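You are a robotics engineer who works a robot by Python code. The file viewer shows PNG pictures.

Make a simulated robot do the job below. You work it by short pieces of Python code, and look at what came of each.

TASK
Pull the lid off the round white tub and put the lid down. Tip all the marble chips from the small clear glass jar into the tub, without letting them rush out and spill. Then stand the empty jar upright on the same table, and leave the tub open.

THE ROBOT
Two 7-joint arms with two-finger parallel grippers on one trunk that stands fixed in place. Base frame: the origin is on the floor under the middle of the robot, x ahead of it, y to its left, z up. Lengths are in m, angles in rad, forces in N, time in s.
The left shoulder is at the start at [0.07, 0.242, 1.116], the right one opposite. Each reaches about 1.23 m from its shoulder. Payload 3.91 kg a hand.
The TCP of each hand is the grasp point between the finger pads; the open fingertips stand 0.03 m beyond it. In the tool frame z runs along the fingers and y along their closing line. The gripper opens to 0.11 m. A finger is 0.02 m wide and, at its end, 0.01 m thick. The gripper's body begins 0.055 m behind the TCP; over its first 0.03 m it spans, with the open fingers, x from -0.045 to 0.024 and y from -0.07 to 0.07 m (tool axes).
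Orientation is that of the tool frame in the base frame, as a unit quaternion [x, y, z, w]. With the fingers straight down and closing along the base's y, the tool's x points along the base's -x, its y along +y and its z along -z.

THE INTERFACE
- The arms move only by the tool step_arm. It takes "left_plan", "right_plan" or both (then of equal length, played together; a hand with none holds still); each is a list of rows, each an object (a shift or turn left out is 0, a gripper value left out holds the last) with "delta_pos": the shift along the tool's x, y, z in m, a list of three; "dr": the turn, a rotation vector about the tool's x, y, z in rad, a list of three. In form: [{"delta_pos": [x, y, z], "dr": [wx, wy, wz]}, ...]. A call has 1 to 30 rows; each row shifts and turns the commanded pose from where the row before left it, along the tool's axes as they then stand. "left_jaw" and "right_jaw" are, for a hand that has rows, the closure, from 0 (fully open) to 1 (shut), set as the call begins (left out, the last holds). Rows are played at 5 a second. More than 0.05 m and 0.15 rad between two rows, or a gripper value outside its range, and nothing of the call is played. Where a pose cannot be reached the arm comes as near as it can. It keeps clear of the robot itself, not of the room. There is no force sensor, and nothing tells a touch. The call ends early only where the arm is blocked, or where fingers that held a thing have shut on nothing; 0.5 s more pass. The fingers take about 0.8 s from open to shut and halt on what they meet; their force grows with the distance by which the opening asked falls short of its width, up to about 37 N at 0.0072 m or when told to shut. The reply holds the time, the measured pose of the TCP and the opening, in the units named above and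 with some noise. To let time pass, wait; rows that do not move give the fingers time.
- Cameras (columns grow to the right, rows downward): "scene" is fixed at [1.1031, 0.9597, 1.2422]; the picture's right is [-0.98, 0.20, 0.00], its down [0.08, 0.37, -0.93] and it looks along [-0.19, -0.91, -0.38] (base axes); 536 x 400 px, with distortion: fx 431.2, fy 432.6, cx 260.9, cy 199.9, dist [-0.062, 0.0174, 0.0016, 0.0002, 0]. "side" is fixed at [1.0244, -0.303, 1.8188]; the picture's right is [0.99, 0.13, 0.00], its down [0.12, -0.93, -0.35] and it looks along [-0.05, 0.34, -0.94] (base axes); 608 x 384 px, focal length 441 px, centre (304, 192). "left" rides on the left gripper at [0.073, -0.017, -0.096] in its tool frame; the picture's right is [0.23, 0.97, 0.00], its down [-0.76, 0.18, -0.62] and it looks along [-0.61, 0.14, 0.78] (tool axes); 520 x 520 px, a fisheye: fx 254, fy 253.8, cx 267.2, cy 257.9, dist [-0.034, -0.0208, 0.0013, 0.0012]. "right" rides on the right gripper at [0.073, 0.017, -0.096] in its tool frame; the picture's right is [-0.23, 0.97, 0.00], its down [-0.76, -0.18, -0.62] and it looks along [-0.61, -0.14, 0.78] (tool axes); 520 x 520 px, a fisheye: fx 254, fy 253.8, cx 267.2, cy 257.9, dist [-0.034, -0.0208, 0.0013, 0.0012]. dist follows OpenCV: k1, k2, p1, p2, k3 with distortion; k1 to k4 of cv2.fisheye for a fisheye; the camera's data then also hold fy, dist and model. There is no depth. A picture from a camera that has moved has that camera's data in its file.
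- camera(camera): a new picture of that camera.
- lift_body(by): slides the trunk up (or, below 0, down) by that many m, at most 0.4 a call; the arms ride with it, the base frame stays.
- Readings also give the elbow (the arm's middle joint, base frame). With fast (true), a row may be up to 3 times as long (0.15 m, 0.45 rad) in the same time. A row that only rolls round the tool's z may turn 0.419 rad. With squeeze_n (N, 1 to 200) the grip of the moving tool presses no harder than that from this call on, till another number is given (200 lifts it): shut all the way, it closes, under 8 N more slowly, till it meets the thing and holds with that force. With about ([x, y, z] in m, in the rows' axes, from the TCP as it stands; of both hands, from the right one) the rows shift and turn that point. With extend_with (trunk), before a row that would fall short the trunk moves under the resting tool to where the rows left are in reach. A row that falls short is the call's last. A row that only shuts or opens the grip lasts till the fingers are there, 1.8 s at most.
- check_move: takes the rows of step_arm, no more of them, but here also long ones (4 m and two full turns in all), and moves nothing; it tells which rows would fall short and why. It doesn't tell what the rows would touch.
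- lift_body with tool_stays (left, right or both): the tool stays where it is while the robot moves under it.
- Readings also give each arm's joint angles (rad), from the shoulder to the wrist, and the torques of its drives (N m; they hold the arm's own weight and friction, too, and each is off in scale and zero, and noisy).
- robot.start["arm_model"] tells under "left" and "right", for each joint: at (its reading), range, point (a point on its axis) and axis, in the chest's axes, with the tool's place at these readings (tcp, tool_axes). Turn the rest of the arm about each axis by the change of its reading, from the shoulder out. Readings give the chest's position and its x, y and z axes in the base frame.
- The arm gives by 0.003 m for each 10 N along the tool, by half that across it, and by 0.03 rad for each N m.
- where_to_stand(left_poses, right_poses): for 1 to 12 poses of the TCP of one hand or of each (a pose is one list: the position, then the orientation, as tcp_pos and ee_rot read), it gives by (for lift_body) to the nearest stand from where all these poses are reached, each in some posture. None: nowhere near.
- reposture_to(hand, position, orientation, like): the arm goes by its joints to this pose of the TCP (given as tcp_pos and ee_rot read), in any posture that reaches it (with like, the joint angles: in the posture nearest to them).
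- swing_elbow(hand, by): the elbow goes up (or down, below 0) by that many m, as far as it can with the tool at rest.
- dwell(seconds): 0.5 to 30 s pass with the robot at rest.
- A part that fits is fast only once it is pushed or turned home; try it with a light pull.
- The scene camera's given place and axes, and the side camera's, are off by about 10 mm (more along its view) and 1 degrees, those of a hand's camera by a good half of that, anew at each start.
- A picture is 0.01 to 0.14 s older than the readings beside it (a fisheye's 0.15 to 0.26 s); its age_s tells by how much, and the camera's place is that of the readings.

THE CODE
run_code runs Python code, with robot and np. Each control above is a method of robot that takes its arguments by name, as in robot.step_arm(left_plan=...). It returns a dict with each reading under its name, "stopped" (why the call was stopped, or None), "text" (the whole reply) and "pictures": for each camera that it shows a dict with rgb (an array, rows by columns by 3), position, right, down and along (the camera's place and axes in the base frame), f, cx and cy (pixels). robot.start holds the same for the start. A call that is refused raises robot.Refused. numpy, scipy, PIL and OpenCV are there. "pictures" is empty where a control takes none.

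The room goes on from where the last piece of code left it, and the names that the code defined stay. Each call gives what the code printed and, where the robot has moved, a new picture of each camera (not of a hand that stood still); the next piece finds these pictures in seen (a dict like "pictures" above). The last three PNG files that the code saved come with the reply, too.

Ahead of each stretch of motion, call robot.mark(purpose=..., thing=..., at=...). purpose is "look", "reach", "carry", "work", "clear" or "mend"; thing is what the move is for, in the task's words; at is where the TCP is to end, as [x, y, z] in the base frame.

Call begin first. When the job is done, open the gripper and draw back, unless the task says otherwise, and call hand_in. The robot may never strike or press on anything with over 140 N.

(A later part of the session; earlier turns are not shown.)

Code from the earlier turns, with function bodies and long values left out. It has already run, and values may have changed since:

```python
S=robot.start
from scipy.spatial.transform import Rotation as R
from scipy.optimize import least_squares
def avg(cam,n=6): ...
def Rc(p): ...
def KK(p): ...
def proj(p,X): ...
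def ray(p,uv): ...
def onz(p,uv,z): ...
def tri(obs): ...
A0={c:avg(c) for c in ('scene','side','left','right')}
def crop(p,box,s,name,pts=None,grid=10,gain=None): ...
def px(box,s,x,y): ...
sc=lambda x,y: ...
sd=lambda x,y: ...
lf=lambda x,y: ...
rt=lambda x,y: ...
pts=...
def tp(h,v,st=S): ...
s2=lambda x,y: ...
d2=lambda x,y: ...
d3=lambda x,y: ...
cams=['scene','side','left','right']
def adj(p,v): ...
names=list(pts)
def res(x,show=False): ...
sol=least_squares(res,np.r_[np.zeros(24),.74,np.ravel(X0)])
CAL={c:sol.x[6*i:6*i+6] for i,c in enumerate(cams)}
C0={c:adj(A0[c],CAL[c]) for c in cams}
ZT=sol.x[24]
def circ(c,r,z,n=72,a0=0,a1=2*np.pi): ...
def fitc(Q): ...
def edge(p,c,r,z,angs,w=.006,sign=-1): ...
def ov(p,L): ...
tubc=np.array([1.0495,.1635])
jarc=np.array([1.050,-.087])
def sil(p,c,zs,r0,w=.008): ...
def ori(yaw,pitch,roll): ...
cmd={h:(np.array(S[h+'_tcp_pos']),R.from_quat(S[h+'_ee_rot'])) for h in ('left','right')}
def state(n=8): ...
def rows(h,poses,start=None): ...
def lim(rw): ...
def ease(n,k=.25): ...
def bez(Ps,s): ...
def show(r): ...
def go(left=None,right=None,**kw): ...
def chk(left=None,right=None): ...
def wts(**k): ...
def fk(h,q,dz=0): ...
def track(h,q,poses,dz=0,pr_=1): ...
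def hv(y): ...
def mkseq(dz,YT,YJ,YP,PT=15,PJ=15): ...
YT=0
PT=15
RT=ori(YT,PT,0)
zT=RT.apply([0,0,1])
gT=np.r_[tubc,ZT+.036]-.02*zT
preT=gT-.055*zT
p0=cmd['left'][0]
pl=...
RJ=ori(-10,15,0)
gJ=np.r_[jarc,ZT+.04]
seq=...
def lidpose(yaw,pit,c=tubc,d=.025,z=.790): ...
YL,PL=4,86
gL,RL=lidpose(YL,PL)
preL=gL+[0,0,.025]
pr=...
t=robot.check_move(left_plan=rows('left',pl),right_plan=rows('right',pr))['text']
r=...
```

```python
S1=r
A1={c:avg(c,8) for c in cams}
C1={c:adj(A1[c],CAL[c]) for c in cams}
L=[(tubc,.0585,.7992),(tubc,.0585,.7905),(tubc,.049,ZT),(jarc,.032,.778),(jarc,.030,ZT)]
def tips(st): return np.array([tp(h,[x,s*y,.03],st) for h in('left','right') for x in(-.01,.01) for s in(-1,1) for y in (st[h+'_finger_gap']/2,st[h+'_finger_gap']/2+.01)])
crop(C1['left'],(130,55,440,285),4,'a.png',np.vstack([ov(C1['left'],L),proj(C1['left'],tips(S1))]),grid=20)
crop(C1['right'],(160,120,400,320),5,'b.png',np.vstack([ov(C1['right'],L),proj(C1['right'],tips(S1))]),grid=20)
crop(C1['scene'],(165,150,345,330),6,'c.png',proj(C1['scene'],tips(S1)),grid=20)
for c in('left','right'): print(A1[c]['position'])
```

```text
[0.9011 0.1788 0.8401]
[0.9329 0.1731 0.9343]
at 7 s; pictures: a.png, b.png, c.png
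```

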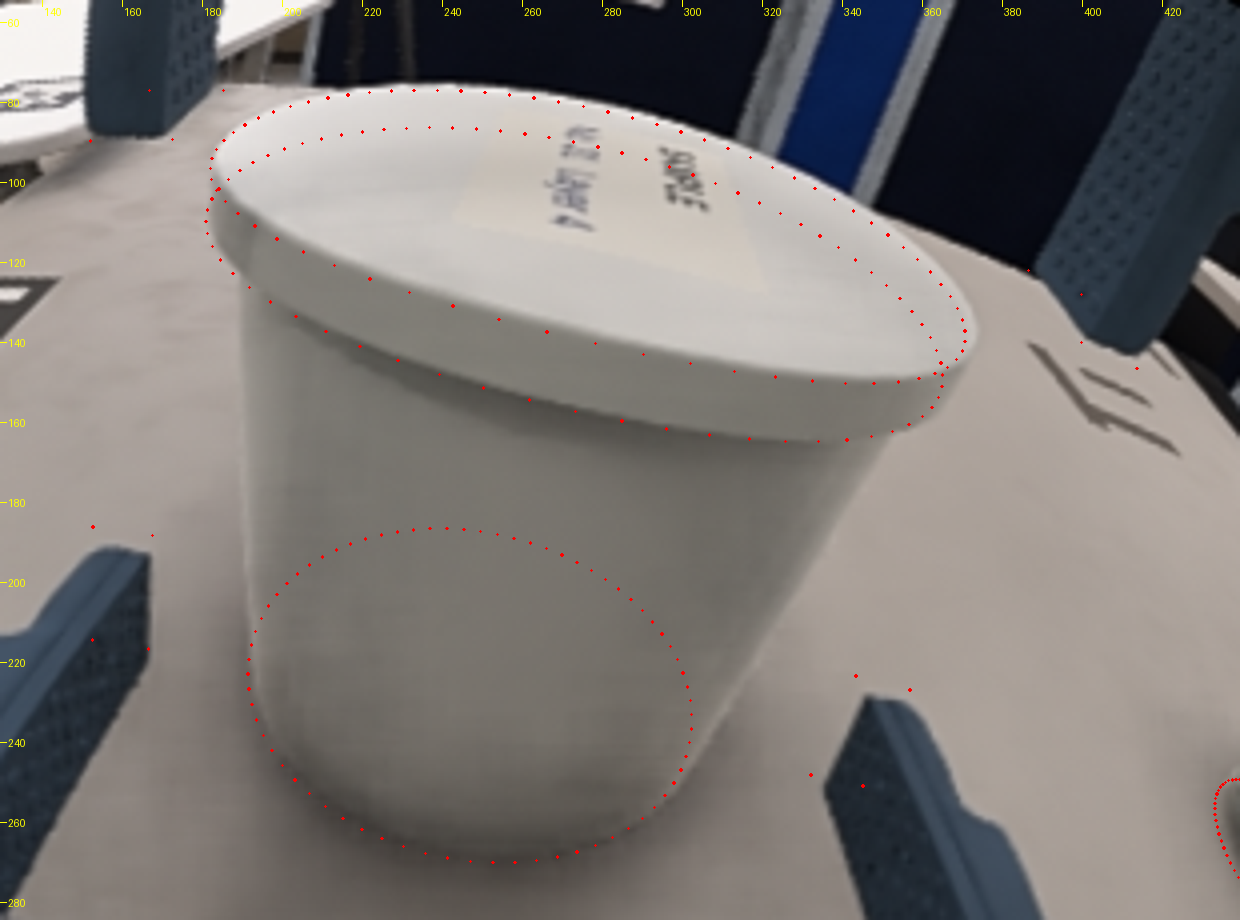

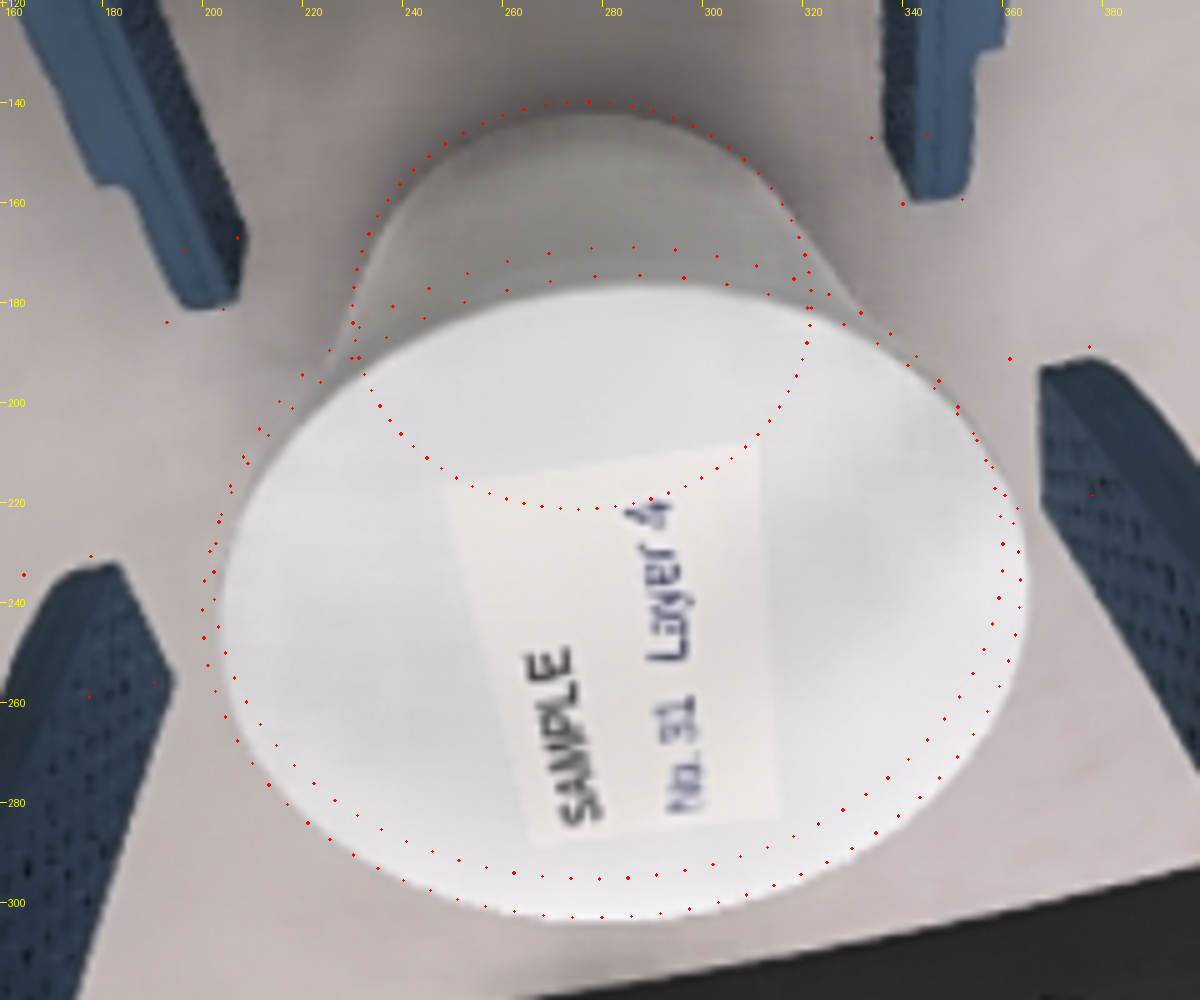

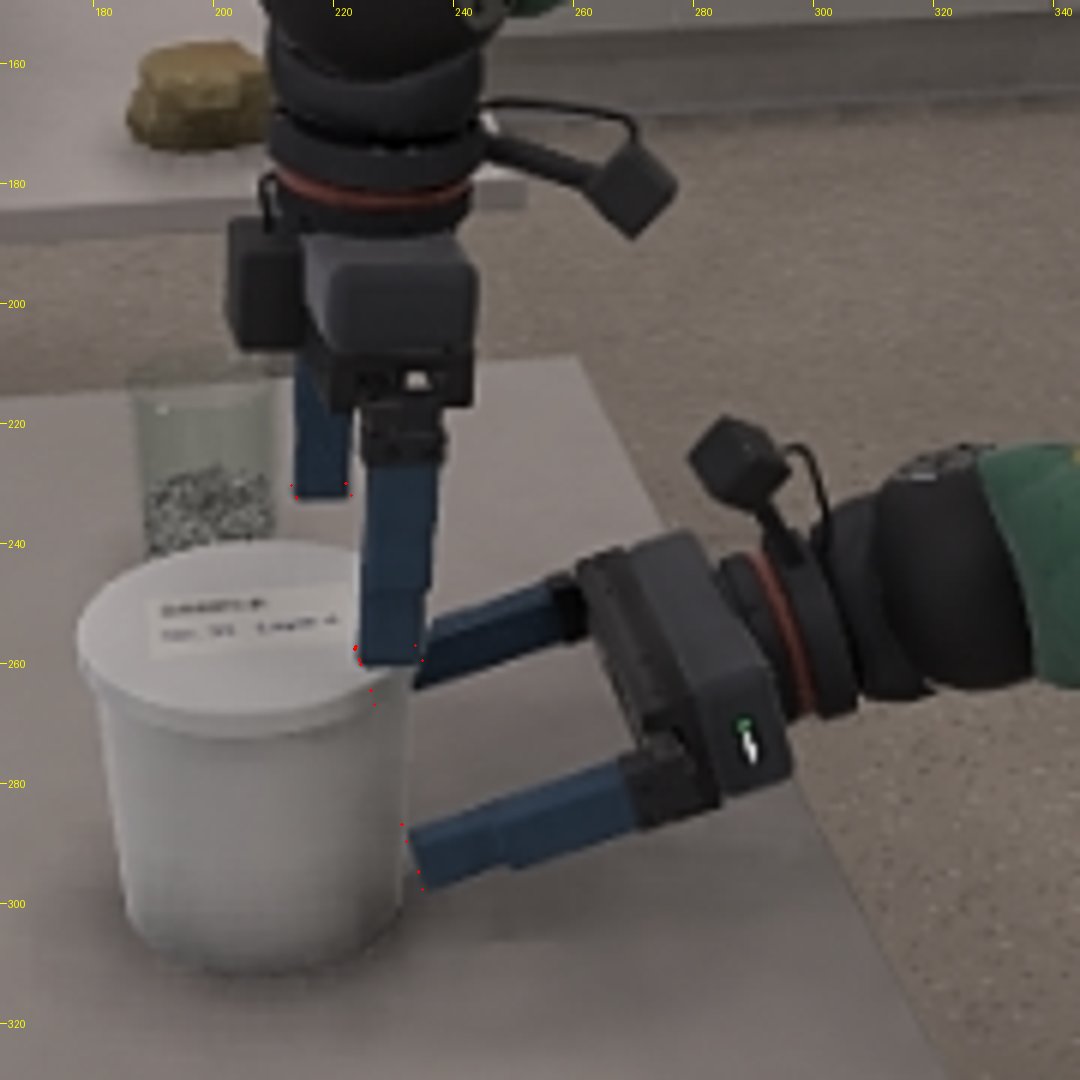

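```python
def pose(st,h): return np.array(st[h+'_tcp_pos']),R.from_quat(st[h+'_ee_rot'])
MN={}
for h in('left','right'):
    for st in (S,S1):
        p,rr=pose(st,h); pc=st['pictures'][h]; print(h,rr.inv().apply(pc['position']-p).round(4),(rr.inv()*R.from_matrix(Rc(pc))).as_rotvec().round(4))
    MN[h]=(rr.inv().apply(pc['position']-p),rr.inv()*R.from_matrix(Rc(pc)))
def tcp_of(h,pc):
    rr=R.from_matrix(Rc(pc))*MN[h][1].inv(); return pc['position']-rr.apply(MN[h][0]),rr
for h in('left','right'): print(h,tcp_of(h,A0[h])[0],tcp_of(h,A1[h])[0],cmd[h][0],[robot.camera(camera=h)['pictures'][h]['position'] for i in range(3)])
l1=lambda x,y:px((130,55),4,x,y); r1=lambda x,y:px((160,120),5,x,y); c1=lambda x,y:px((165,150),6,x,y)
VW={(c,0):A0[c] for c in cams}; VW.update({(c,1):A1[c] for c in cams})
PT_={n:(v[0],{(c,0):uv for c,uv in v[1].items()}) for n,v in pts.items()}
PT_['L1'][1].update({('right',1):r1(760,442),('left',1):l1(450,217)})
PT_['L2'][1].update({('right',1):r1(780,818)})
PT_['L3'][1].update({('right',1):r1(531,850)})
PT_['L4'][1].update({('right',1):r1(441,481),('left',1):l1(768,293)})
PT_['T3'][1].update({('left',1):l1(1032,344)})
FO=[(('scene',0),'left',(-1,2),s2(748,948)),(('scene',0),'left',(1,2),s2(808,946)),(('scene',0),'left',(-1,-1),s2(527,840)),(('scene',0),'left',(1,-1),s2(581,838)),
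(('scene',0),'right',(0,1.5),s2(212,375)),(('scene',0),'right',(0,-1.5),s2(115,353)),
(('side',0),'left',(1,-2),d2(330,463)),(('side',0),'left',(-1,-2),d2(390,468)),(('side',0),'left',(-1,1),d2(483,143)),
(('side',0),'right',(-1,1),d3(1274,264)),(('side',0),'right',(-1,2),d3(1283,226)),(('side',0),'right',(-1,-1),d3(1106,772)),(('side',0),'right',(-1,-2),d3(1099,815)),
(('right',1),'left',(1,1),r1(238,301)),(('right',1),'left',(-1,1),r1(250,232)),(('right',1),'left',(1,-1),r1(912,203)),(('right',1),'left',(-1,-1),r1(882,137)),
(('left',1),'right',(1,1),l1(166,136)),(('left',1),'right',(-1,1),l1(215,85)),(('left',1),'right',(1,-1),l1(1087,340)),(('left',1),'right',(-1,-1),l1(1034,270)),
(('scene',1),'right',(-1,-1),c1(298,498)),(('scene',1),'right',(1,-1),c1(349,498)),(('scene',1),'left',(1,-2),c1(411,843)),(('scene',1),'left',(-1,-2),c1(426,889))]
for k in (0,1):
    FO+=[(('left',k),'left',(1,-1),l1(152,554)),(('left',k),'left',(-1,-1),l1(150,662)),(('left',k),'left',(1,1),l1(866,694)),(('left',k),'left',(-1,1),l1(823,789)),
    (('right',k),'right',(1,1),r1(1038,367)),(('right',k),'right',(-1,1),r1(1041,508)),(('right',k),'right',(1,-1),r1(119,562)),(('right',k),'right',(-1,-1),r1(177,683))]
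E={('right',1):proj(C1['right'],edge(C1['right'],tubc,.0585,.7992,np.linspace(0,6.28,40),.003)),
('left',1):proj(C1['left'],edge(C1['left'],tubc,.0585,.7998,np.linspace(0,6.28,40),.003)),
('side',0):proj(C0['side'],edge(C0['side'],tubc,.0585,.7992,np.linspace(0,6.28,16),.004)),
('scene',0):proj(C0['scene'],edge(C0['scene'],tubc,.0585,.7992,np.linspace(0,6.28,16),.005))}
HK=[('left',0),('right',0),('left',1),('right',1)]
def res2(x,show=False):
    r=[]; T={};C={}
    for i,c in enumerate(cams):
        k=1 if i<2 else .55
        r+=list(x[6*i:6*i+3]/(np.array([.007,.007,.012])*k))+list(x[6*i+3:6*i+6]/(.012*k))
        if i<2: C[c,0]=C[c,1]=adj(A0[c],x[6*i:6*i+6])
    for j,(h,k) in enumerate(HK):
        v=x[24+6*j:30+6*j]; r+=list(v[:3]/.0007)+list(v[3:]/.002)
        p,rr=tcp_of(h,VW[h,k]); p=p+v[:3]; rr=rr*R.from_rotvec(v[3:]); T[h,k]=(p,rr)
        q=dict(VW[h,k]); q['position']=p+rr.apply(MN[h][0]); q['right'],q['down'],q['along']=(rr*MN[h][1]).as_matrix().T
        i=cams.index(h); C[h,k]=adj(q,x[6*i:6*i+6])
    zt,fl,fw,cx,cy,cz,cr=x[48:55]; r+=[(fl-.03)/.001,(fw-.01)/.0005]
    for n,Xn in zip(names,x[55:].reshape(-1,3)):
        if PT_[n][0]: r.append((Xn[2]-zt)/.0005)
        if n[0]=='L': r.append((Xn[2]-cz)/.0005)
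        for c,uv in PT_[n][1].items():
            e=proj(C[c],Xn)[0]-uv; r+=list(e/.5)
            if show and abs(e).max()>1: print(n,c,e.round(1))
    for c,h,(a,b),uv in FO:
        p,rr=T[h,c[1]]; e=proj(C[c],p+rr.apply([a*fw,np.sign(b)*(.045+.01*abs(b)),fl]))[0]-uv; r+=list(e/.7)
        if show and abs(e).max()>1: print(c,h,a,b,e.round(1))
    for c,uv in E.items():
        Q=onz(C[c],uv,cz); d=Q[:,:2]-[cx,cy]; n_=np.linalg.norm(d,axis=1); Q2=np.c_[[cx,cy]+d/n_[:,None]*cr,Q[:,2]]
        e=np.linalg.norm(proj(C[c],Q2)-uv,axis=1)*np.sign(n_-cr); r+=list(e/.7)
        if show: print(c,e.mean().round(2),e.std().round(2))
    return (T,C) if show else np.array(r)
s2_=least_squares(res2,np.r_[sol.x[:24],np.zeros(24),ZT,.03,.01,tubc,.7995,.0585,sol.x[25:]],loss='soft_l1',x_scale=.001,max_nfev=25)
T,CC=res2(s2_.x,True); print(s2_.x[:48].reshape(-1,6).round(4)); print(s2_.x[48:55].round(4))
for h in('left','right'): print(h,(T[h,1][0]-cmd[h][0]).round(4),(T[h,1][1]*cmd[h][1].inv()).as_rotvec().round(4))
```

```text
left [ 0.0732 -0.0171 -0.0946] [-0.5688 -0.4498  1.29  ]
Traceback (most recent call last):
  File "code14", line 5, in <module>
    p,rr=pose(st,h); pc=st['pictures'][h]; print(h,rr.inv().apply(pc['position']-p).round(4),(rr.inv()*R.from_matrix(Rc(pc))).as_rotvec().round(4))
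                        ~~~~~~~~~~~~~~^^^
KeyError: 'left'
at 7 s; pictures: none, as the robot has not moved
```

```python
MN={'left':(np.array([.0731,-.0171,-.0957]),R.from_matrix(np.array([[.2273,.9738,0],[-.7627,.178,-.6218],[-.6055,.1414,.7832]]).T)),
'right':(np.array([.0731,.0171,-.0957]),R.from_matrix(np.array([[-.2273,.9738,0],[-.7627,-.178,-.6218],[-.6055,-.1414,.7832]]).T))}
def tcp_of(h,pc):
    rr=R.from_matrix(Rc(pc))*MN[h][1].inv(); return pc['position']-rr.apply(MN[h][0]),rr
for h in('left','right'): print(h,tcp_of(h,A0[h])[0],tcp_of(h,A1[h])[0],cmd[h][0],[robot.camera(camera=h)['pictures'][h]['position'] for i in range(3)])
l1=lambda x,y:px((130,55),4,x,y); r1=lambda x,y:px((160,120),5,x,y); c1=lambda x,y:px((165,150),6,x,y)
VW={(c,0):A0[c] for c in cams}; VW.update({(c,1):A1[c] for c in cams})
PT_={n:(v[0],{(c,0):uv for c,uv in v[1].items()}) for n,v in pts.items()}
PT_['L1'][1].update({('right',1):r1(760,442),('left',1):l1(450,217)})
PT_['L2'][1].update({('right',1):r1(780,818)})
PT_['L3'][1].update({('right',1):r1(531,850)})
PT_['L4'][1].update({('right',1):r1(441,481),('left',1):l1(768,293)})
FO=[(('scene',0),'left',(-1,2),s2(748,948)),(('scene',0),'left',(1,2),s2(808,946)),(('scene',0),'left',(-1,-1),s2(527,840)),(('scene',0),'left',(1,-1),s2(581,838)),
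(('scene',0),'right',(0,1.5),s2(212,375)),(('scene',0),'right',(0,-1.5),s2(115,353)),
(('side',0),'left',(1,-2),d2(330,463)),(('side',0),'left',(-1,-2),d2(390,468)),(('side',0),'left',(-1,1),d2(483,143)),
(('side',0),'right',(-1,1),d3(1274,264)),(('side',0),'right',(-1,2),d3(1283,226)),(('side',0),'right',(-1,-1),d3(1106,772)),(('side',0),'right',(-1,-2),d3(1099,815)),
(('right',1),'left',(1,1),r1(238,301)),(('right',1),'left',(-1,1),r1(250,232)),(('right',1),'left',(1,-1),r1(912,203)),(('right',1),'left',(-1,-1),r1(882,137)),
(('left',1),'right',(1,1),l1(166,136)),(('left',1),'right',(-1,1),l1(215,85)),(('left',1),'right',(1,-1),l1(1087,340)),(('left',1),'right',(-1,-1),l1(1034,270)),
(('scene',1),'right',(-1,-1),c1(298,498)),(('scene',1),'right',(1,-1),c1(349,498)),(('scene',1),'left',(1,-2),c1(411,843)),(('scene',1),'left',(-1,-2),c1(426,889))]
for k in (0,1):
    FO+=[(('left',k),'left',(1,-1),l1(152,554)),(('left',k),'left',(-1,-1),l1(150,662)),(('left',k),'left',(1,1),l1(866,694)),(('left',k),'left',(-1,1),l1(823,789)),
    (('right',k),'right',(1,1),r1(1038,367)),(('right',k),'right',(-1,1),r1(1041,508)),(('right',k),'right',(1,-1),r1(119,562)),(('right',k),'right',(-1,-1),r1(177,683))]
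E={('right',1):proj(C1['right'],edge(C1['right'],tubc,.0585,.7992,np.linspace(0,6.28,40),.003)),
('left',1):proj(C1['left'],edge(C1['left'],tubc,.0585,.7998,np.linspace(0,6.28,40),.003)),
('side',0):proj(C0['side'],edge(C0['side'],tubc,.0585,.7992,np.linspace(0,6.28,16),.004)),
('scene',0):proj(C0['scene'],edge(C0['scene'],tubc,.0585,.7992,np.linspace(0,6.28,16),.005))}
HK=[('left',0),('right',0),('left',1),('right',1)]
def res2(x,show=False):
    r=[]; T={};C={}
    for i,c in enumerate(cams):
        k=1 if i<2 else .55
        r+=list(x[6*i:6*i+3]/(np.array([.007,.007,.012])*k))+list(x[6*i+3:6*i+6]/(.012*k))
        if i<2: C[c,0]=C[c,1]=adj(A0[c],x[6*i:6*i+6])
    for j,(h,k) in enumerate(HK):
        v=x[24+6*j:30+6*j]; r+=list(v[:3]/.0007)+list(v[3:]/.002)
        p,rr=tcp_of(h,VW[h,k]); p=p+v[:3]; rr=rr*R.from_rotvec(v[3:]); T[h,k]=(p,rr)
        q=dict(VW[h,k]); q['position']=p+rr.apply(MN[h][0]); q['right'],q['down'],q['along']=(rr*MN[h][1]).as_matrix().T
        i=cams.index(h); C[h,k]=adj(q,x[6*i:6*i+6])
    zt,fl,fw,cx,cy,cz,cr=x[48:55]; r+=[(fl-.03)/.001,(fw-.01)/.0005]
    for n,Xn in zip(names,x[55:].reshape(-1,3)):
        if PT_[n][0]: r.append((Xn[2]-zt)/.0005)
        if n[0]=='L': r.append((Xn[2]-cz)/.0005)
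        for c,uv in PT_[n][1].items():
            e=proj(C[c],Xn)[0]-uv; r+=list(e/.5)
            if show and abs(e).max()>1: print(n,c,e.round(1))
    for c,h,(a,b),uv in FO:
        p,rr=T[h,c[1]]; e=proj(C[c],p+rr.apply([a*fw,np.sign(b)*(.045+.01*abs(b)),fl]))[0]-uv; r+=list(e/.7)
        if show and abs(e).max()>1: print(c,h,a,b,e.round(1))
    for c,uv in E.items():
        Q=onz(C[c],uv,cz); d=Q[:,:2]-[cx,cy]; n_=np.linalg.norm(d,axis=1); Q2=np.c_[[cx,cy]+d/n_[:,None]*cr,Q[:,2]]
        e=np.linalg.norm(proj(C[c],Q2)-uv,axis=1)*np.sign(n_-cr); r+=list(e/.7)
        if show: print(c,e.mean().round(2),e.std().round(2))
    return (T,C) if show else np.array(r)
s2_=least_squares(res2,np.r_[sol.x[:24],np.zeros(24),ZT,.03,.01,tubc,.7995,.0585,sol.x[25:]],loss='soft_l1',x_scale=.001,max_nfev=15)
T,CC=res2(s2_.x,True); print(s2_.x[:48].reshape(-1,6).round(4)); print(s2_.x[48:55].round(4))
for h in('left','right'): print(h,(T[h,1][0]-cmd[h][0]).round(4),(T[h,1][1]*cmd[h][1].inv()).as_rotvec().round(4))
```

```text
left [0.68399291 0.28331727 1.06659767] [0.97423206 0.16182773 0.74440176] [0.97705556 0.1635     0.74368582] [array([0.9011, 0.1788, 0.8401]), array([0.9011, 0.1788, 0.8401]), array([0.9011, 0.1788, 0.8401])]
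right [ 0.65400519 -0.21119389  1.17710287] [1.01364942 0.16093069 0.84415595] [1.01252196 0.16091424 0.84422936] [array([0.9329, 0.1731, 0.9343]), array([0.9329, 0.1731, 0.9343]), array([0.9329, 0.1731, 0.9343])]
C2 ('left', 0) [-1.2 -0.1]
M2 ('right', 0) [-1.8  0.1]
M3 ('right', 0) [-2.2  2. ]
('right', 1) -0.07 0.37
('left', 1) -0.01 0.41
('side', 0) 0.29 0.18
('scene', 0) 0.26 0.23
[[-0.0035  0.0012  0.0221  0.0007  0.0055 -0.0089]
 [ 0.0039  0.0043  0.0165 -0.0003  0.0028 -0.0013]
 [ 0.0065  0.0019 -0.0038  0.0036  0.0016  0.0013]
 [-0.0052  0.      0.0008  0.0055  0.0008  0.0094]
 [ 0.0001 -0.      0.0013  0.0002 -0.0005 -0.0002]
 [ 0.0001  0.0002 -0.0003 -0.0005 -0.0004  0.0004]
 [ 0.0002  0.0006  0.0002 -0.0003  0.001  -0.0001]
 [-0.0006 -0.0009 -0.0005  0.0004  0.0007 -0.001 ]]
[0.6884 0.0306 0.0095 1.0503 0.1627 0.7992 0.0582]
left [-0.0026 -0.001   0.0009] [ 0.0018  0.0029 -0.0011]
right [ 0.0006 -0.0009 -0.0006] [-0.0062 -0.0013 -0.0009]
at 7 s; pictures: none, as the robot has not moved
```

```python
X=s2_.x; CAL={c:X[6*i:6*i+6] for i,c in enumerate(cams)}; ZT=X[48]; tubc=X[51:53].copy(); LZ,LR=X[53:55]
def line(h,P_,R_=None,n=5,k=.3):
    p,r0=cmd[h]; R_=R_ or r0; w=(R_*r0.inv()).as_rotvec()
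    return [(p+(np.array(P_)-p)*u,R.from_rotvec(w*u)*r0) for u in ease(n,k)]
def line(h,P_,R_=None,n=5,k=.3):
    p,r0=cmd[h]; R_=r0 if R_ is None else R_; w=(R_*r0.inv()).as_rotvec()
    return [(p+(np.array(P_)-p)*u,R.from_rotvec(w*u)*r0) for u in ease(n,k)]
gT=np.r_[tubc,ZT+.036]-.02*zT+[.002,.0008,-.0005]
robot.mark(purpose='reach',thing='round white tub',at=gT.tolist())
r=go(left=line('left',gT,n=6))
if not r['stopped']:
    r=go(left=[cmd['left']],left_jaw=1,squeeze_n=25)
def look(cs=cams,n=3): return {c:adj(avg(c,n),CAL[c]) for c in cs}
C=look()
for p in (adj(A1['right'],CAL['right']),C['right'],C['left']):
    print(fitc(edge(p,tubc,LR,LZ,np.linspace(0,6.28,60),.005)),p['position'])
crop(C['scene'],(165,150,345,330),5,'c.png',grid=20)
```

```text
left err [-0.0009 -0.0009  0.0027] [ 0.003 -0.001  0.002] gap 0.1099 q [1.347, 0.559, -1.85, 1.419, -0.157, -0.88, -1.239]
stopped None t 8.8
left err [-0.0024 -0.0007  0.0025] [-0.     0.002 -0.003] gap 0.1021 q [1.347, 0.559, -1.848, 1.421, -0.154, -0.88, -1.239]
stopped None t 9.8
(array([1.05145748, 0.16358465, 0.05844402]), np.float64(0.0008093373382646353)) [0.93261126 0.16784886 0.93368351]
(array([1.05113093, 0.16302726, 0.05846568]), np.float64(0.001128677873516486)) [0.9326118  0.16794887 0.9335832 ]
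(array([1.04721822, 0.16427363, 0.05613791]), np.float64(0.001656398446663518)) [0.95430016 0.17528072 0.82944891]
at 10 s; pictures: scene, left, side, c.png
```

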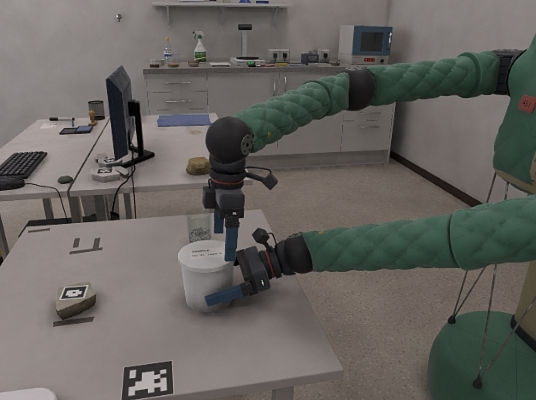

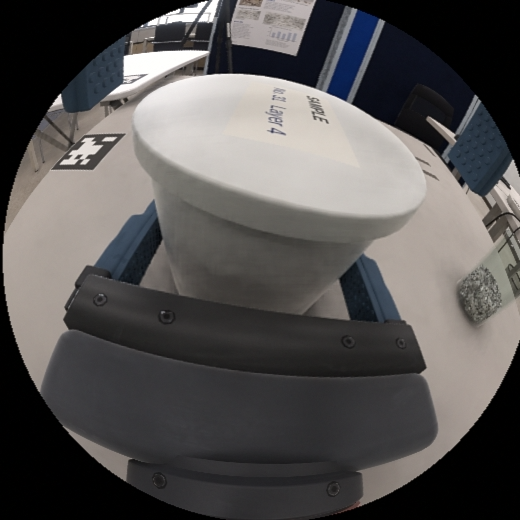

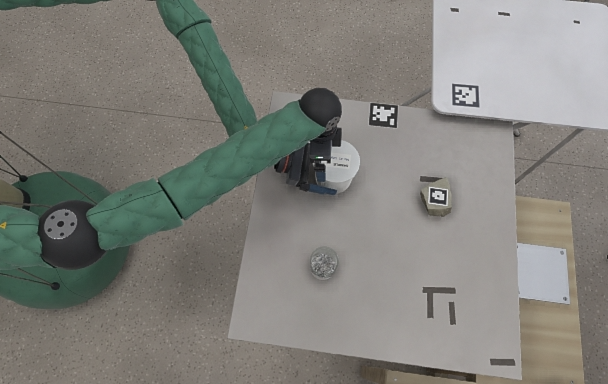

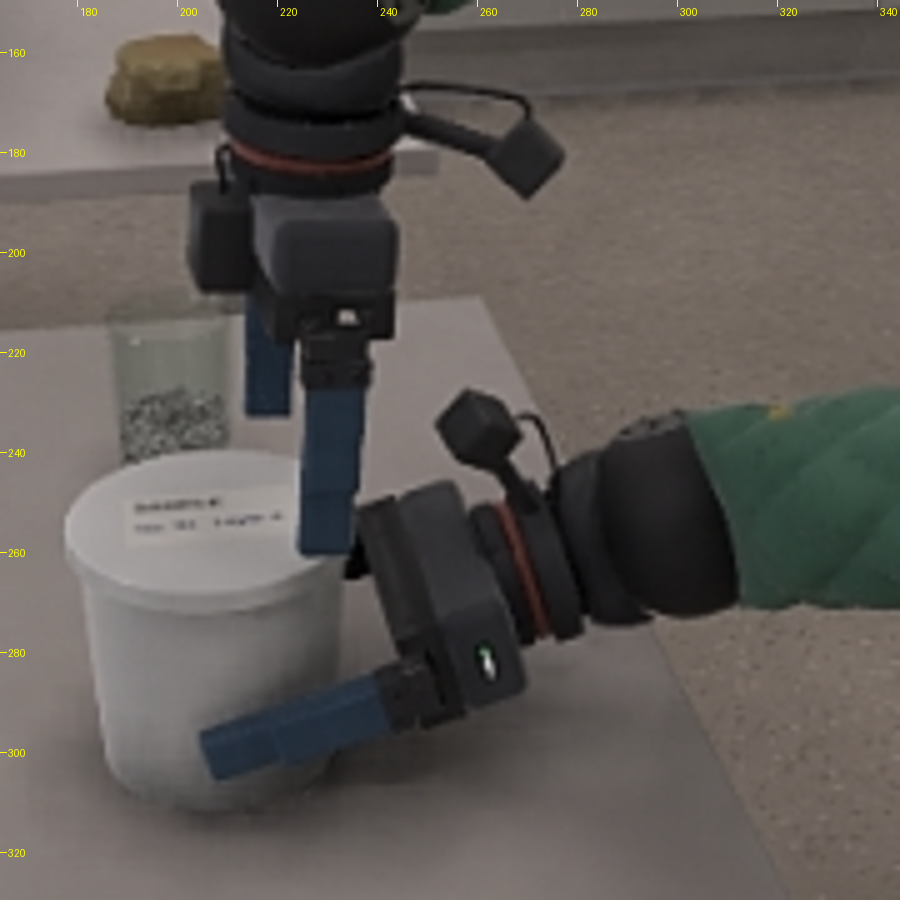

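```python
tubc=np.array([1.0500,.1622])
gL,RL=lidpose(YL,PL,tubc,.0235,.7910); gL=gL+[-.0006,.0009,.0004]; RL=R.from_rotvec([.005,0,0])*RL
robot.mark(purpose='reach',thing='lid of the round white tub',at=gL.tolist())
r=go(right=line('right',gL,RL,n=4))
C=look()
p=C['right']; cc=fitc(edge(p,tubc,LR,LZ,np.r_[np.linspace(-1.3,1.3,20),np.linspace(2.2,4.2,20)],.005)); print(cc)
pt,rr=tcp_of('right',robot.camera(camera='right')['pictures']['right']); print(rr.inv().apply(np.r_[cc[0][:2],LZ]-pt))
crop(C['scene'],(165,190,285,320),7,'c.png',grid=20)
crop(C['left'],(40,40,520,280),3,'a.png',grid=20)
```

```text
right err [-0.0006 -0.0012  0.0016] [-0.003 -0.002 -0.002] gap 0.1101 q [1.497, -0.075, -1.637, 0.693, -1.623, 1.408, -2.433]
stopped None t 11.7
(array([1.05032861, 0.16115177, 0.05902752]), np.float64(0.002166137165515273))
[-3.55685945e-02 -3.91850311e-05  2.65260883e-02]
at 12 s; pictures: scene, right, side, c.png, a.png
```

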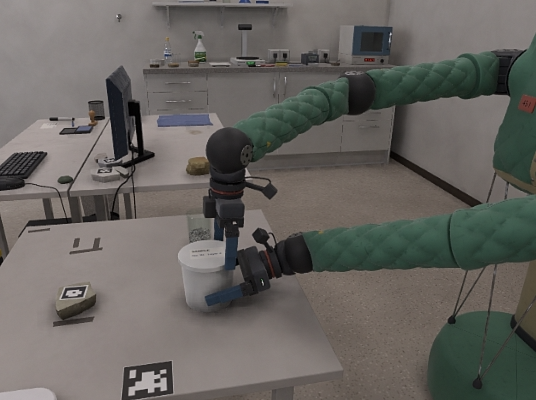

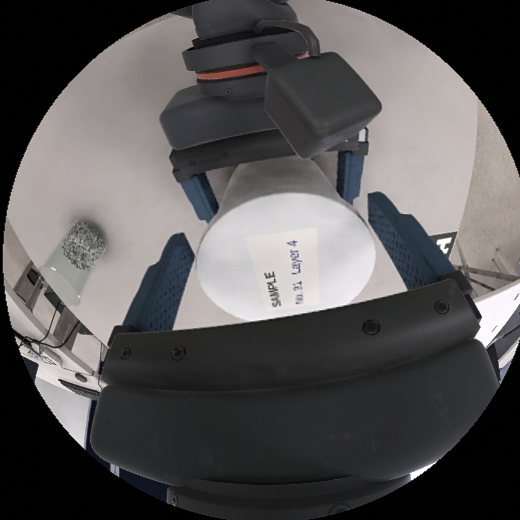

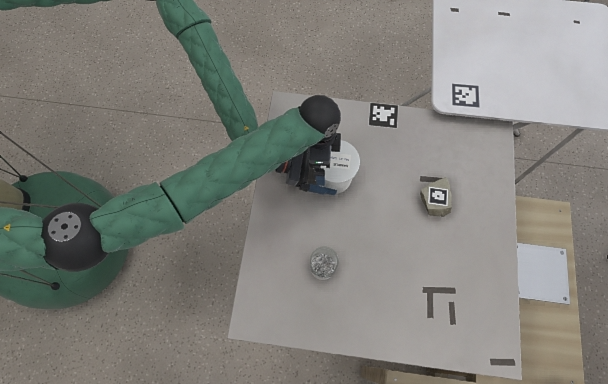

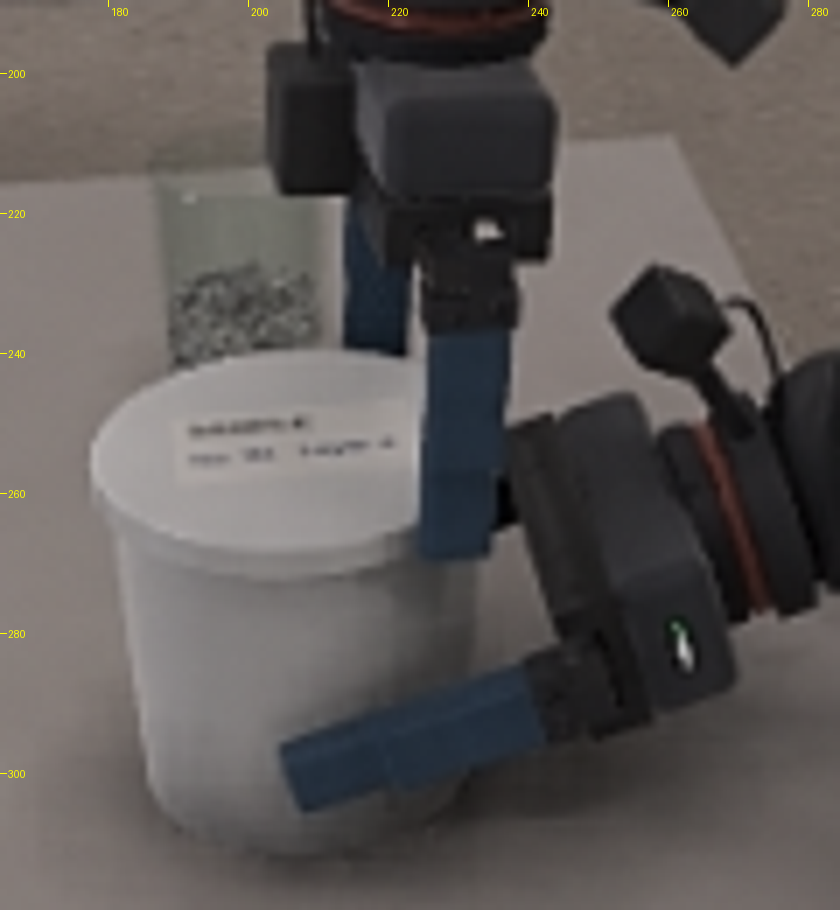

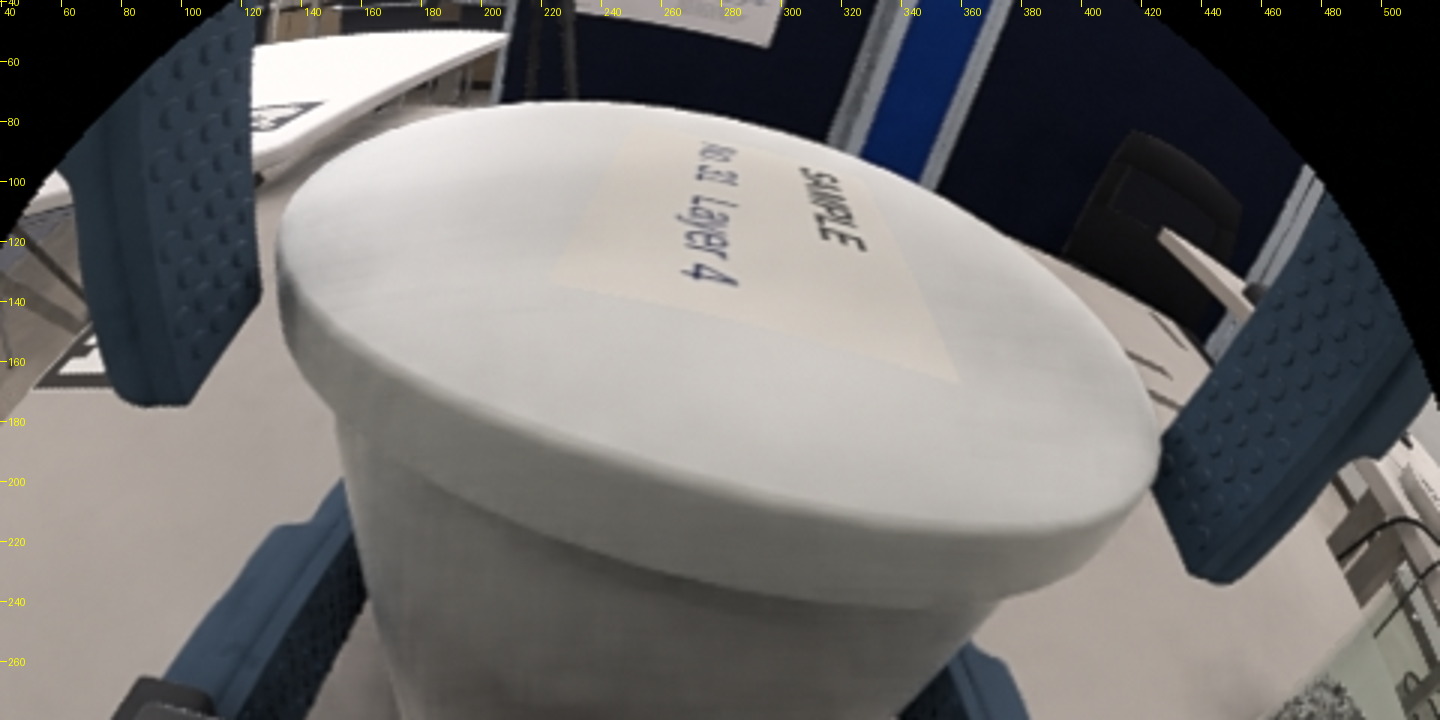

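```python
p=C['left']
print(fitc(edge(p,tubc,LR,LZ,np.linspace(0,6.28,60),.003)))
tt=tips(r)[8:]; print(tt.round(4))
crop(p,(40,40,520,280),3,'a.png',np.vstack([ov(p,[(tubc,LR,LZ),(tubc,LR,.7902)]),proj(p,tt)]),grid=20)
p=C['right']
crop(p,(140,160,420,340),4,'b.png',np.vstack([ov(p,[(tubc,LR,LZ),(tubc,LR,.7902)]),proj(p,tt)]),grid=20)
```

```text
(array([1.04782368, 0.16280926, 0.05721225]), np.float64(0.0015174525252338552))
[[1.0291 0.1053 0.7929]
 [1.0298 0.0954 0.7929]
 [1.0217 0.2152 0.7931]
 [1.021  0.2252 0.7931]
 [1.0092 0.104  0.7915]
 [1.0099 0.094  0.7915]
 [1.0018 0.2138 0.7916]
 [1.0011 0.2238 0.7917]]
at 12 s; pictures: a.png, b.png
```

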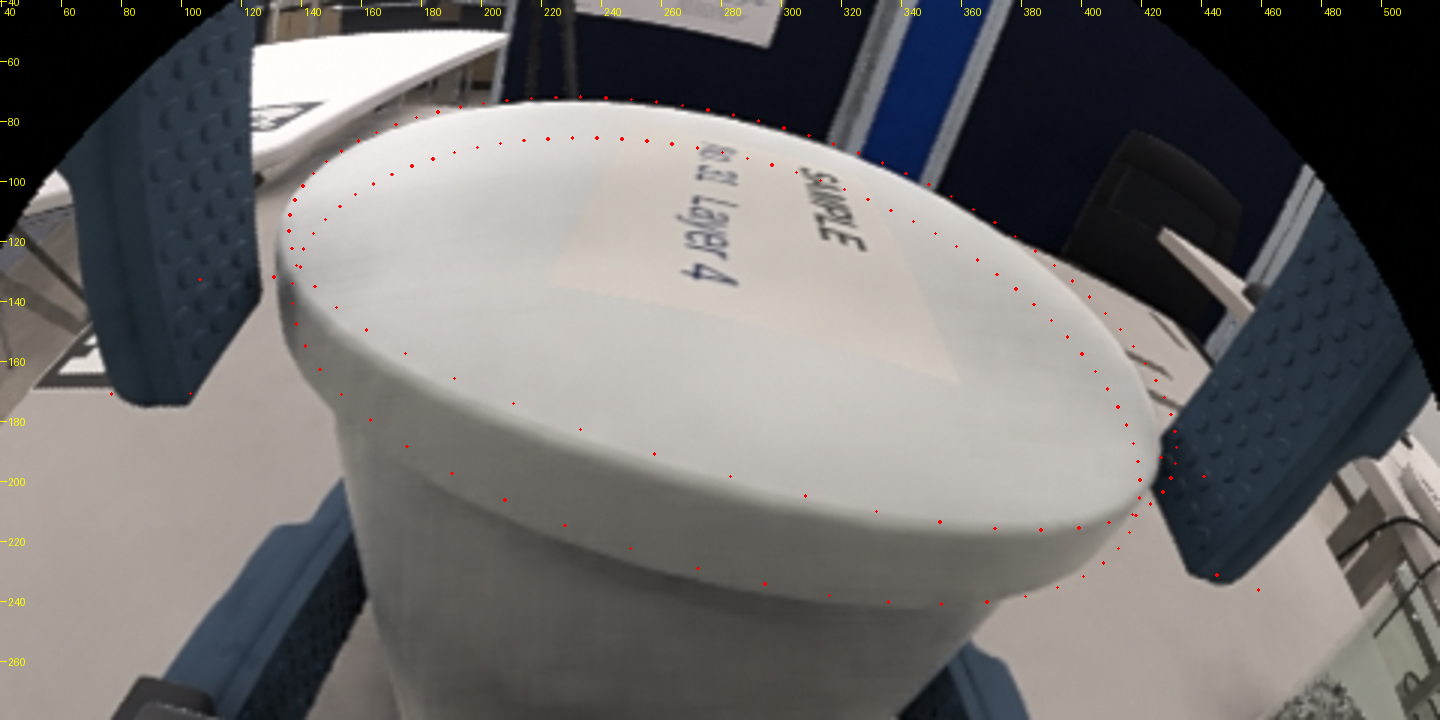

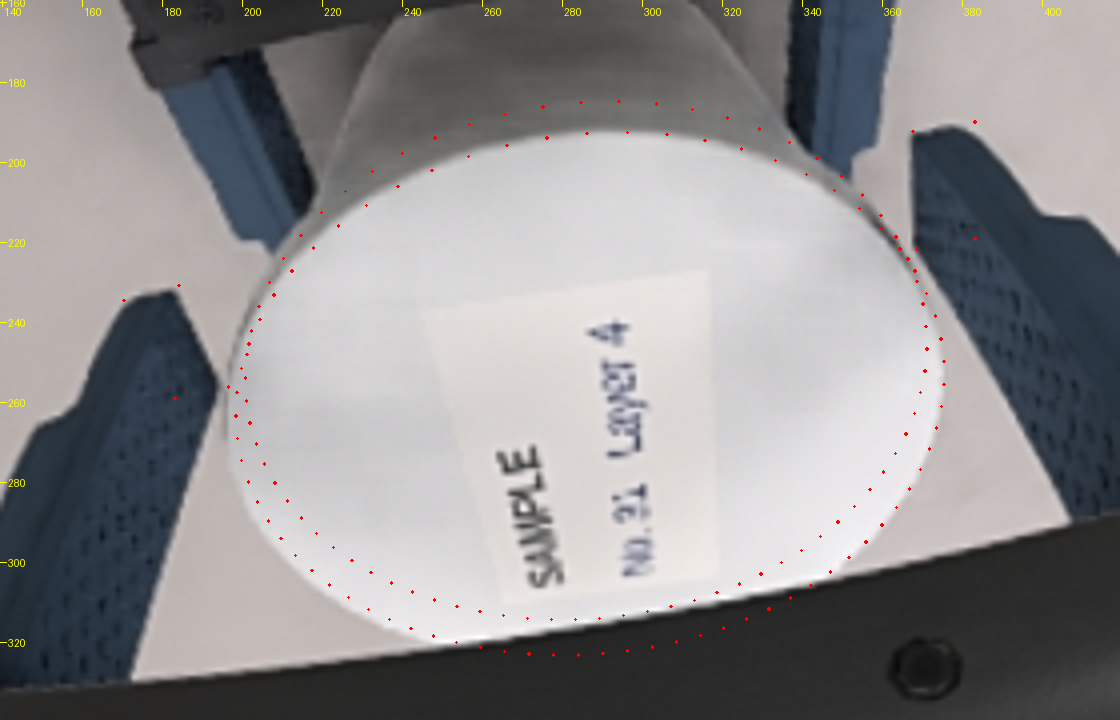

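```python
gL=gL+[.0015,0,-.002]
r=go(right=[(gL,RL)])
r=go(right=[cmd['right']],right_jaw=1,squeeze_n=28); show(r); rG=r
C=look()
crop(C['scene'],(165,190,285,320),7,'c.png',grid=20)
crop(C['left'],(40,40,520,280),3,'a.png',grid=20)
```

```text
right err [-0.0008 -0.0013  0.0008] [-0.003 -0.    -0.002] gap 0.1101 q [1.494, -0.082, -1.637, 0.677, -1.621, 1.407, -2.44]
stopped None t 12.1
right err [-0.0011 -0.0012  0.0021] [-0.004 -0.002  0.004] gap 0.1043 q [1.494, -0.08, -1.639, 0.684, -1.623, 1.407, -2.443]
stopped None t 13.0
stopped None
time_s 13.0
left_tcp_pos [1.0325, 0.1628, 0.7317]
left_ee_rot [0.794, -0.001, 0.608, 0.001]
left_finger_gap 0.1021
left_joint angles [1.347, 0.559, -1.848, 1.419, -0.154, -0.876, -1.239]
left_joint torques [73.09, 5.24, 20.02, 1.11, -0.25, -0.26, -0.42]
left_elbow [0.5335, 0.4987, 1.0008]
right_tcp_pos [1.0143, 0.1594, 0.8207]
right_ee_rot [-0.037, 0.999, 0.002, 0.036]
right_finger_gap 0.1043
right_joint angles [1.494, -0.08, -1.639, 0.684, -1.623, 1.407, -2.443]
right_joint torques [56.01, -0.19, 9.35, -1.63, -1.27, -0.29, 0.41]
right_elbow [0.6058, -0.1651, 1.0705]
right joints allow a turn about the tool's z of [5.411, -0.524]
trunk travel left (down, up) [-0.561, 0.379]
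chest position [0.0138, 0.003, 1.1146]
at 13 s; pictures: scene, right, side, c.png, a.png
```

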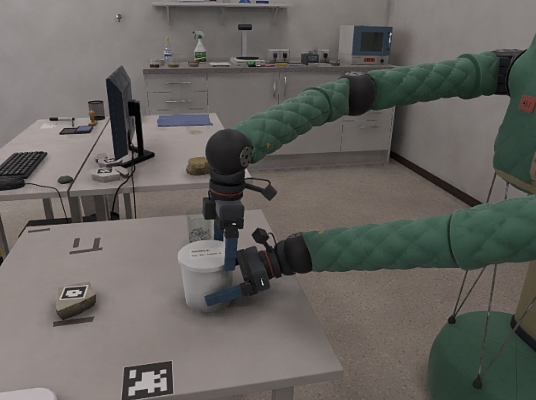

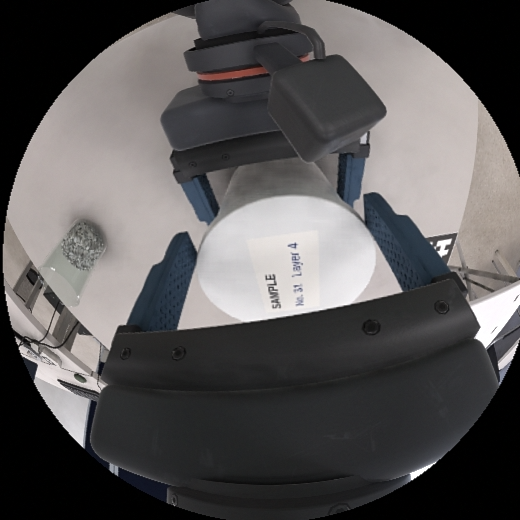

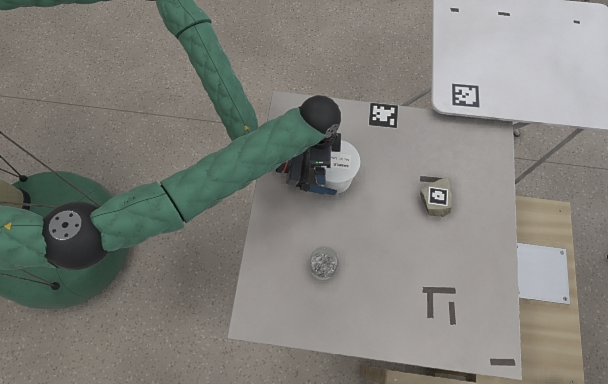

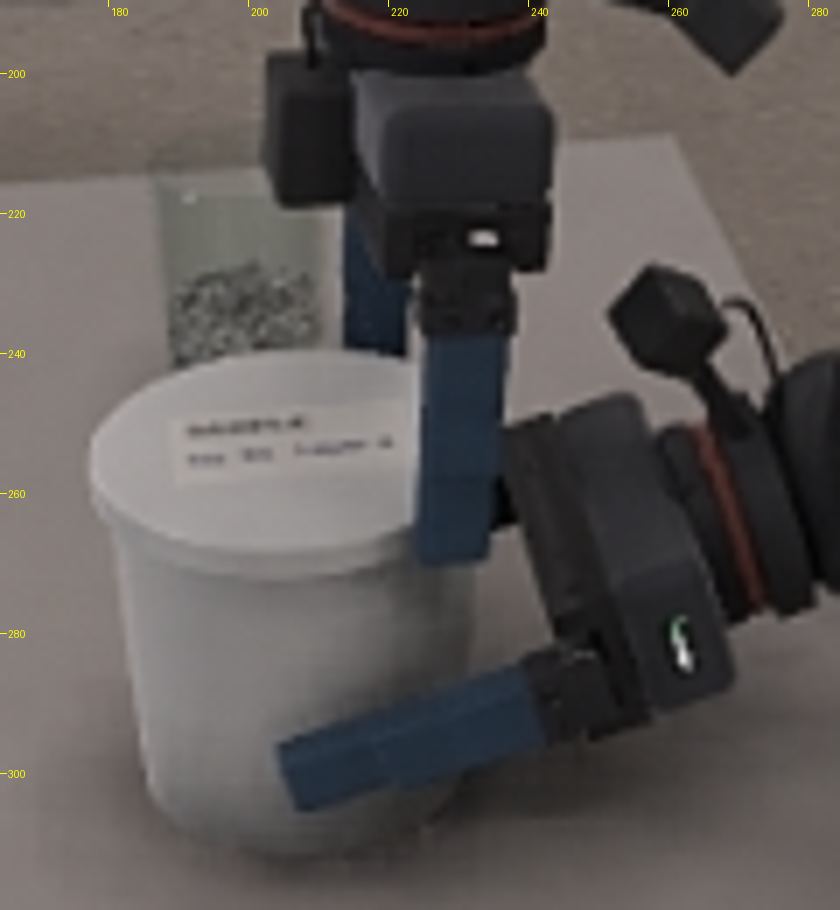

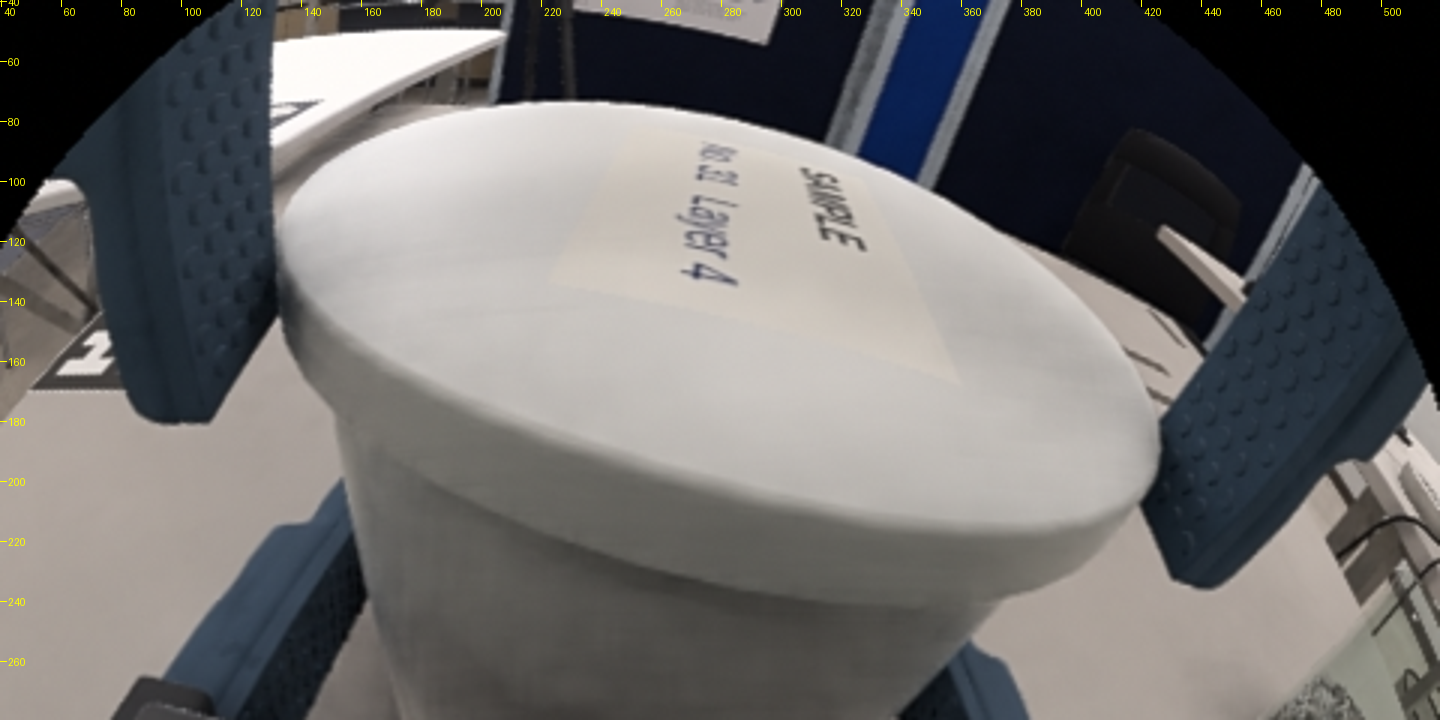

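```python
up=gL+[0,0,.025]
robot.mark(purpose='work',thing='lid of the round white tub',at=up.tolist())
r=go(right=line('right',up,n=8,k=.2)); show(r)
C=look(n=1)
crop(C['scene'],(165,180,285,320),6,'c.png',grid=20)
```

```text
right err [-0.0011 -0.0017  0.0014] [-0.003 -0.004  0.004] gap 0.1042 q [1.518, -0.075, -1.632, 0.695, -1.616, 1.428, -2.436]
stopped None t 14.7
stopped None
time_s 14.7
left_tcp_pos [1.0322, 0.1622, 0.7322]
left_ee_rot [0.794, 0.0, 0.608, 0.0]
left_finger_gap 0.1021
left_joint angles [1.347, 0.559, -1.848, 1.421, -0.154, -0.88, -1.239]
left_joint torques [75.23, 4.53, 19.53, 1.64, -0.61, -0.2, -0.27]
left_elbow [0.5335, 0.4987, 1.0008]
right_tcp_pos [1.0143, 0.1589, 0.845]
right_ee_rot [-0.037, 0.999, 0.002, 0.037]
right_finger_gap 0.1042
right_joint angles [1.518, -0.075, -1.632, 0.695, -1.616, 1.428, -2.436]
right_joint torques [55.01, -1.84, 10.41, -0.91, -0.58, 0.11, 0.16]
right_elbow [0.6049, -0.1617, 1.0873]
right joints allow a turn about the tool's z of [5.411, -0.524]
trunk travel left (down, up) [-0.561, 0.379]
chest position [0.0138, 0.003, 1.1146]
at 15 s; pictures: scene, right, side, c.png
```

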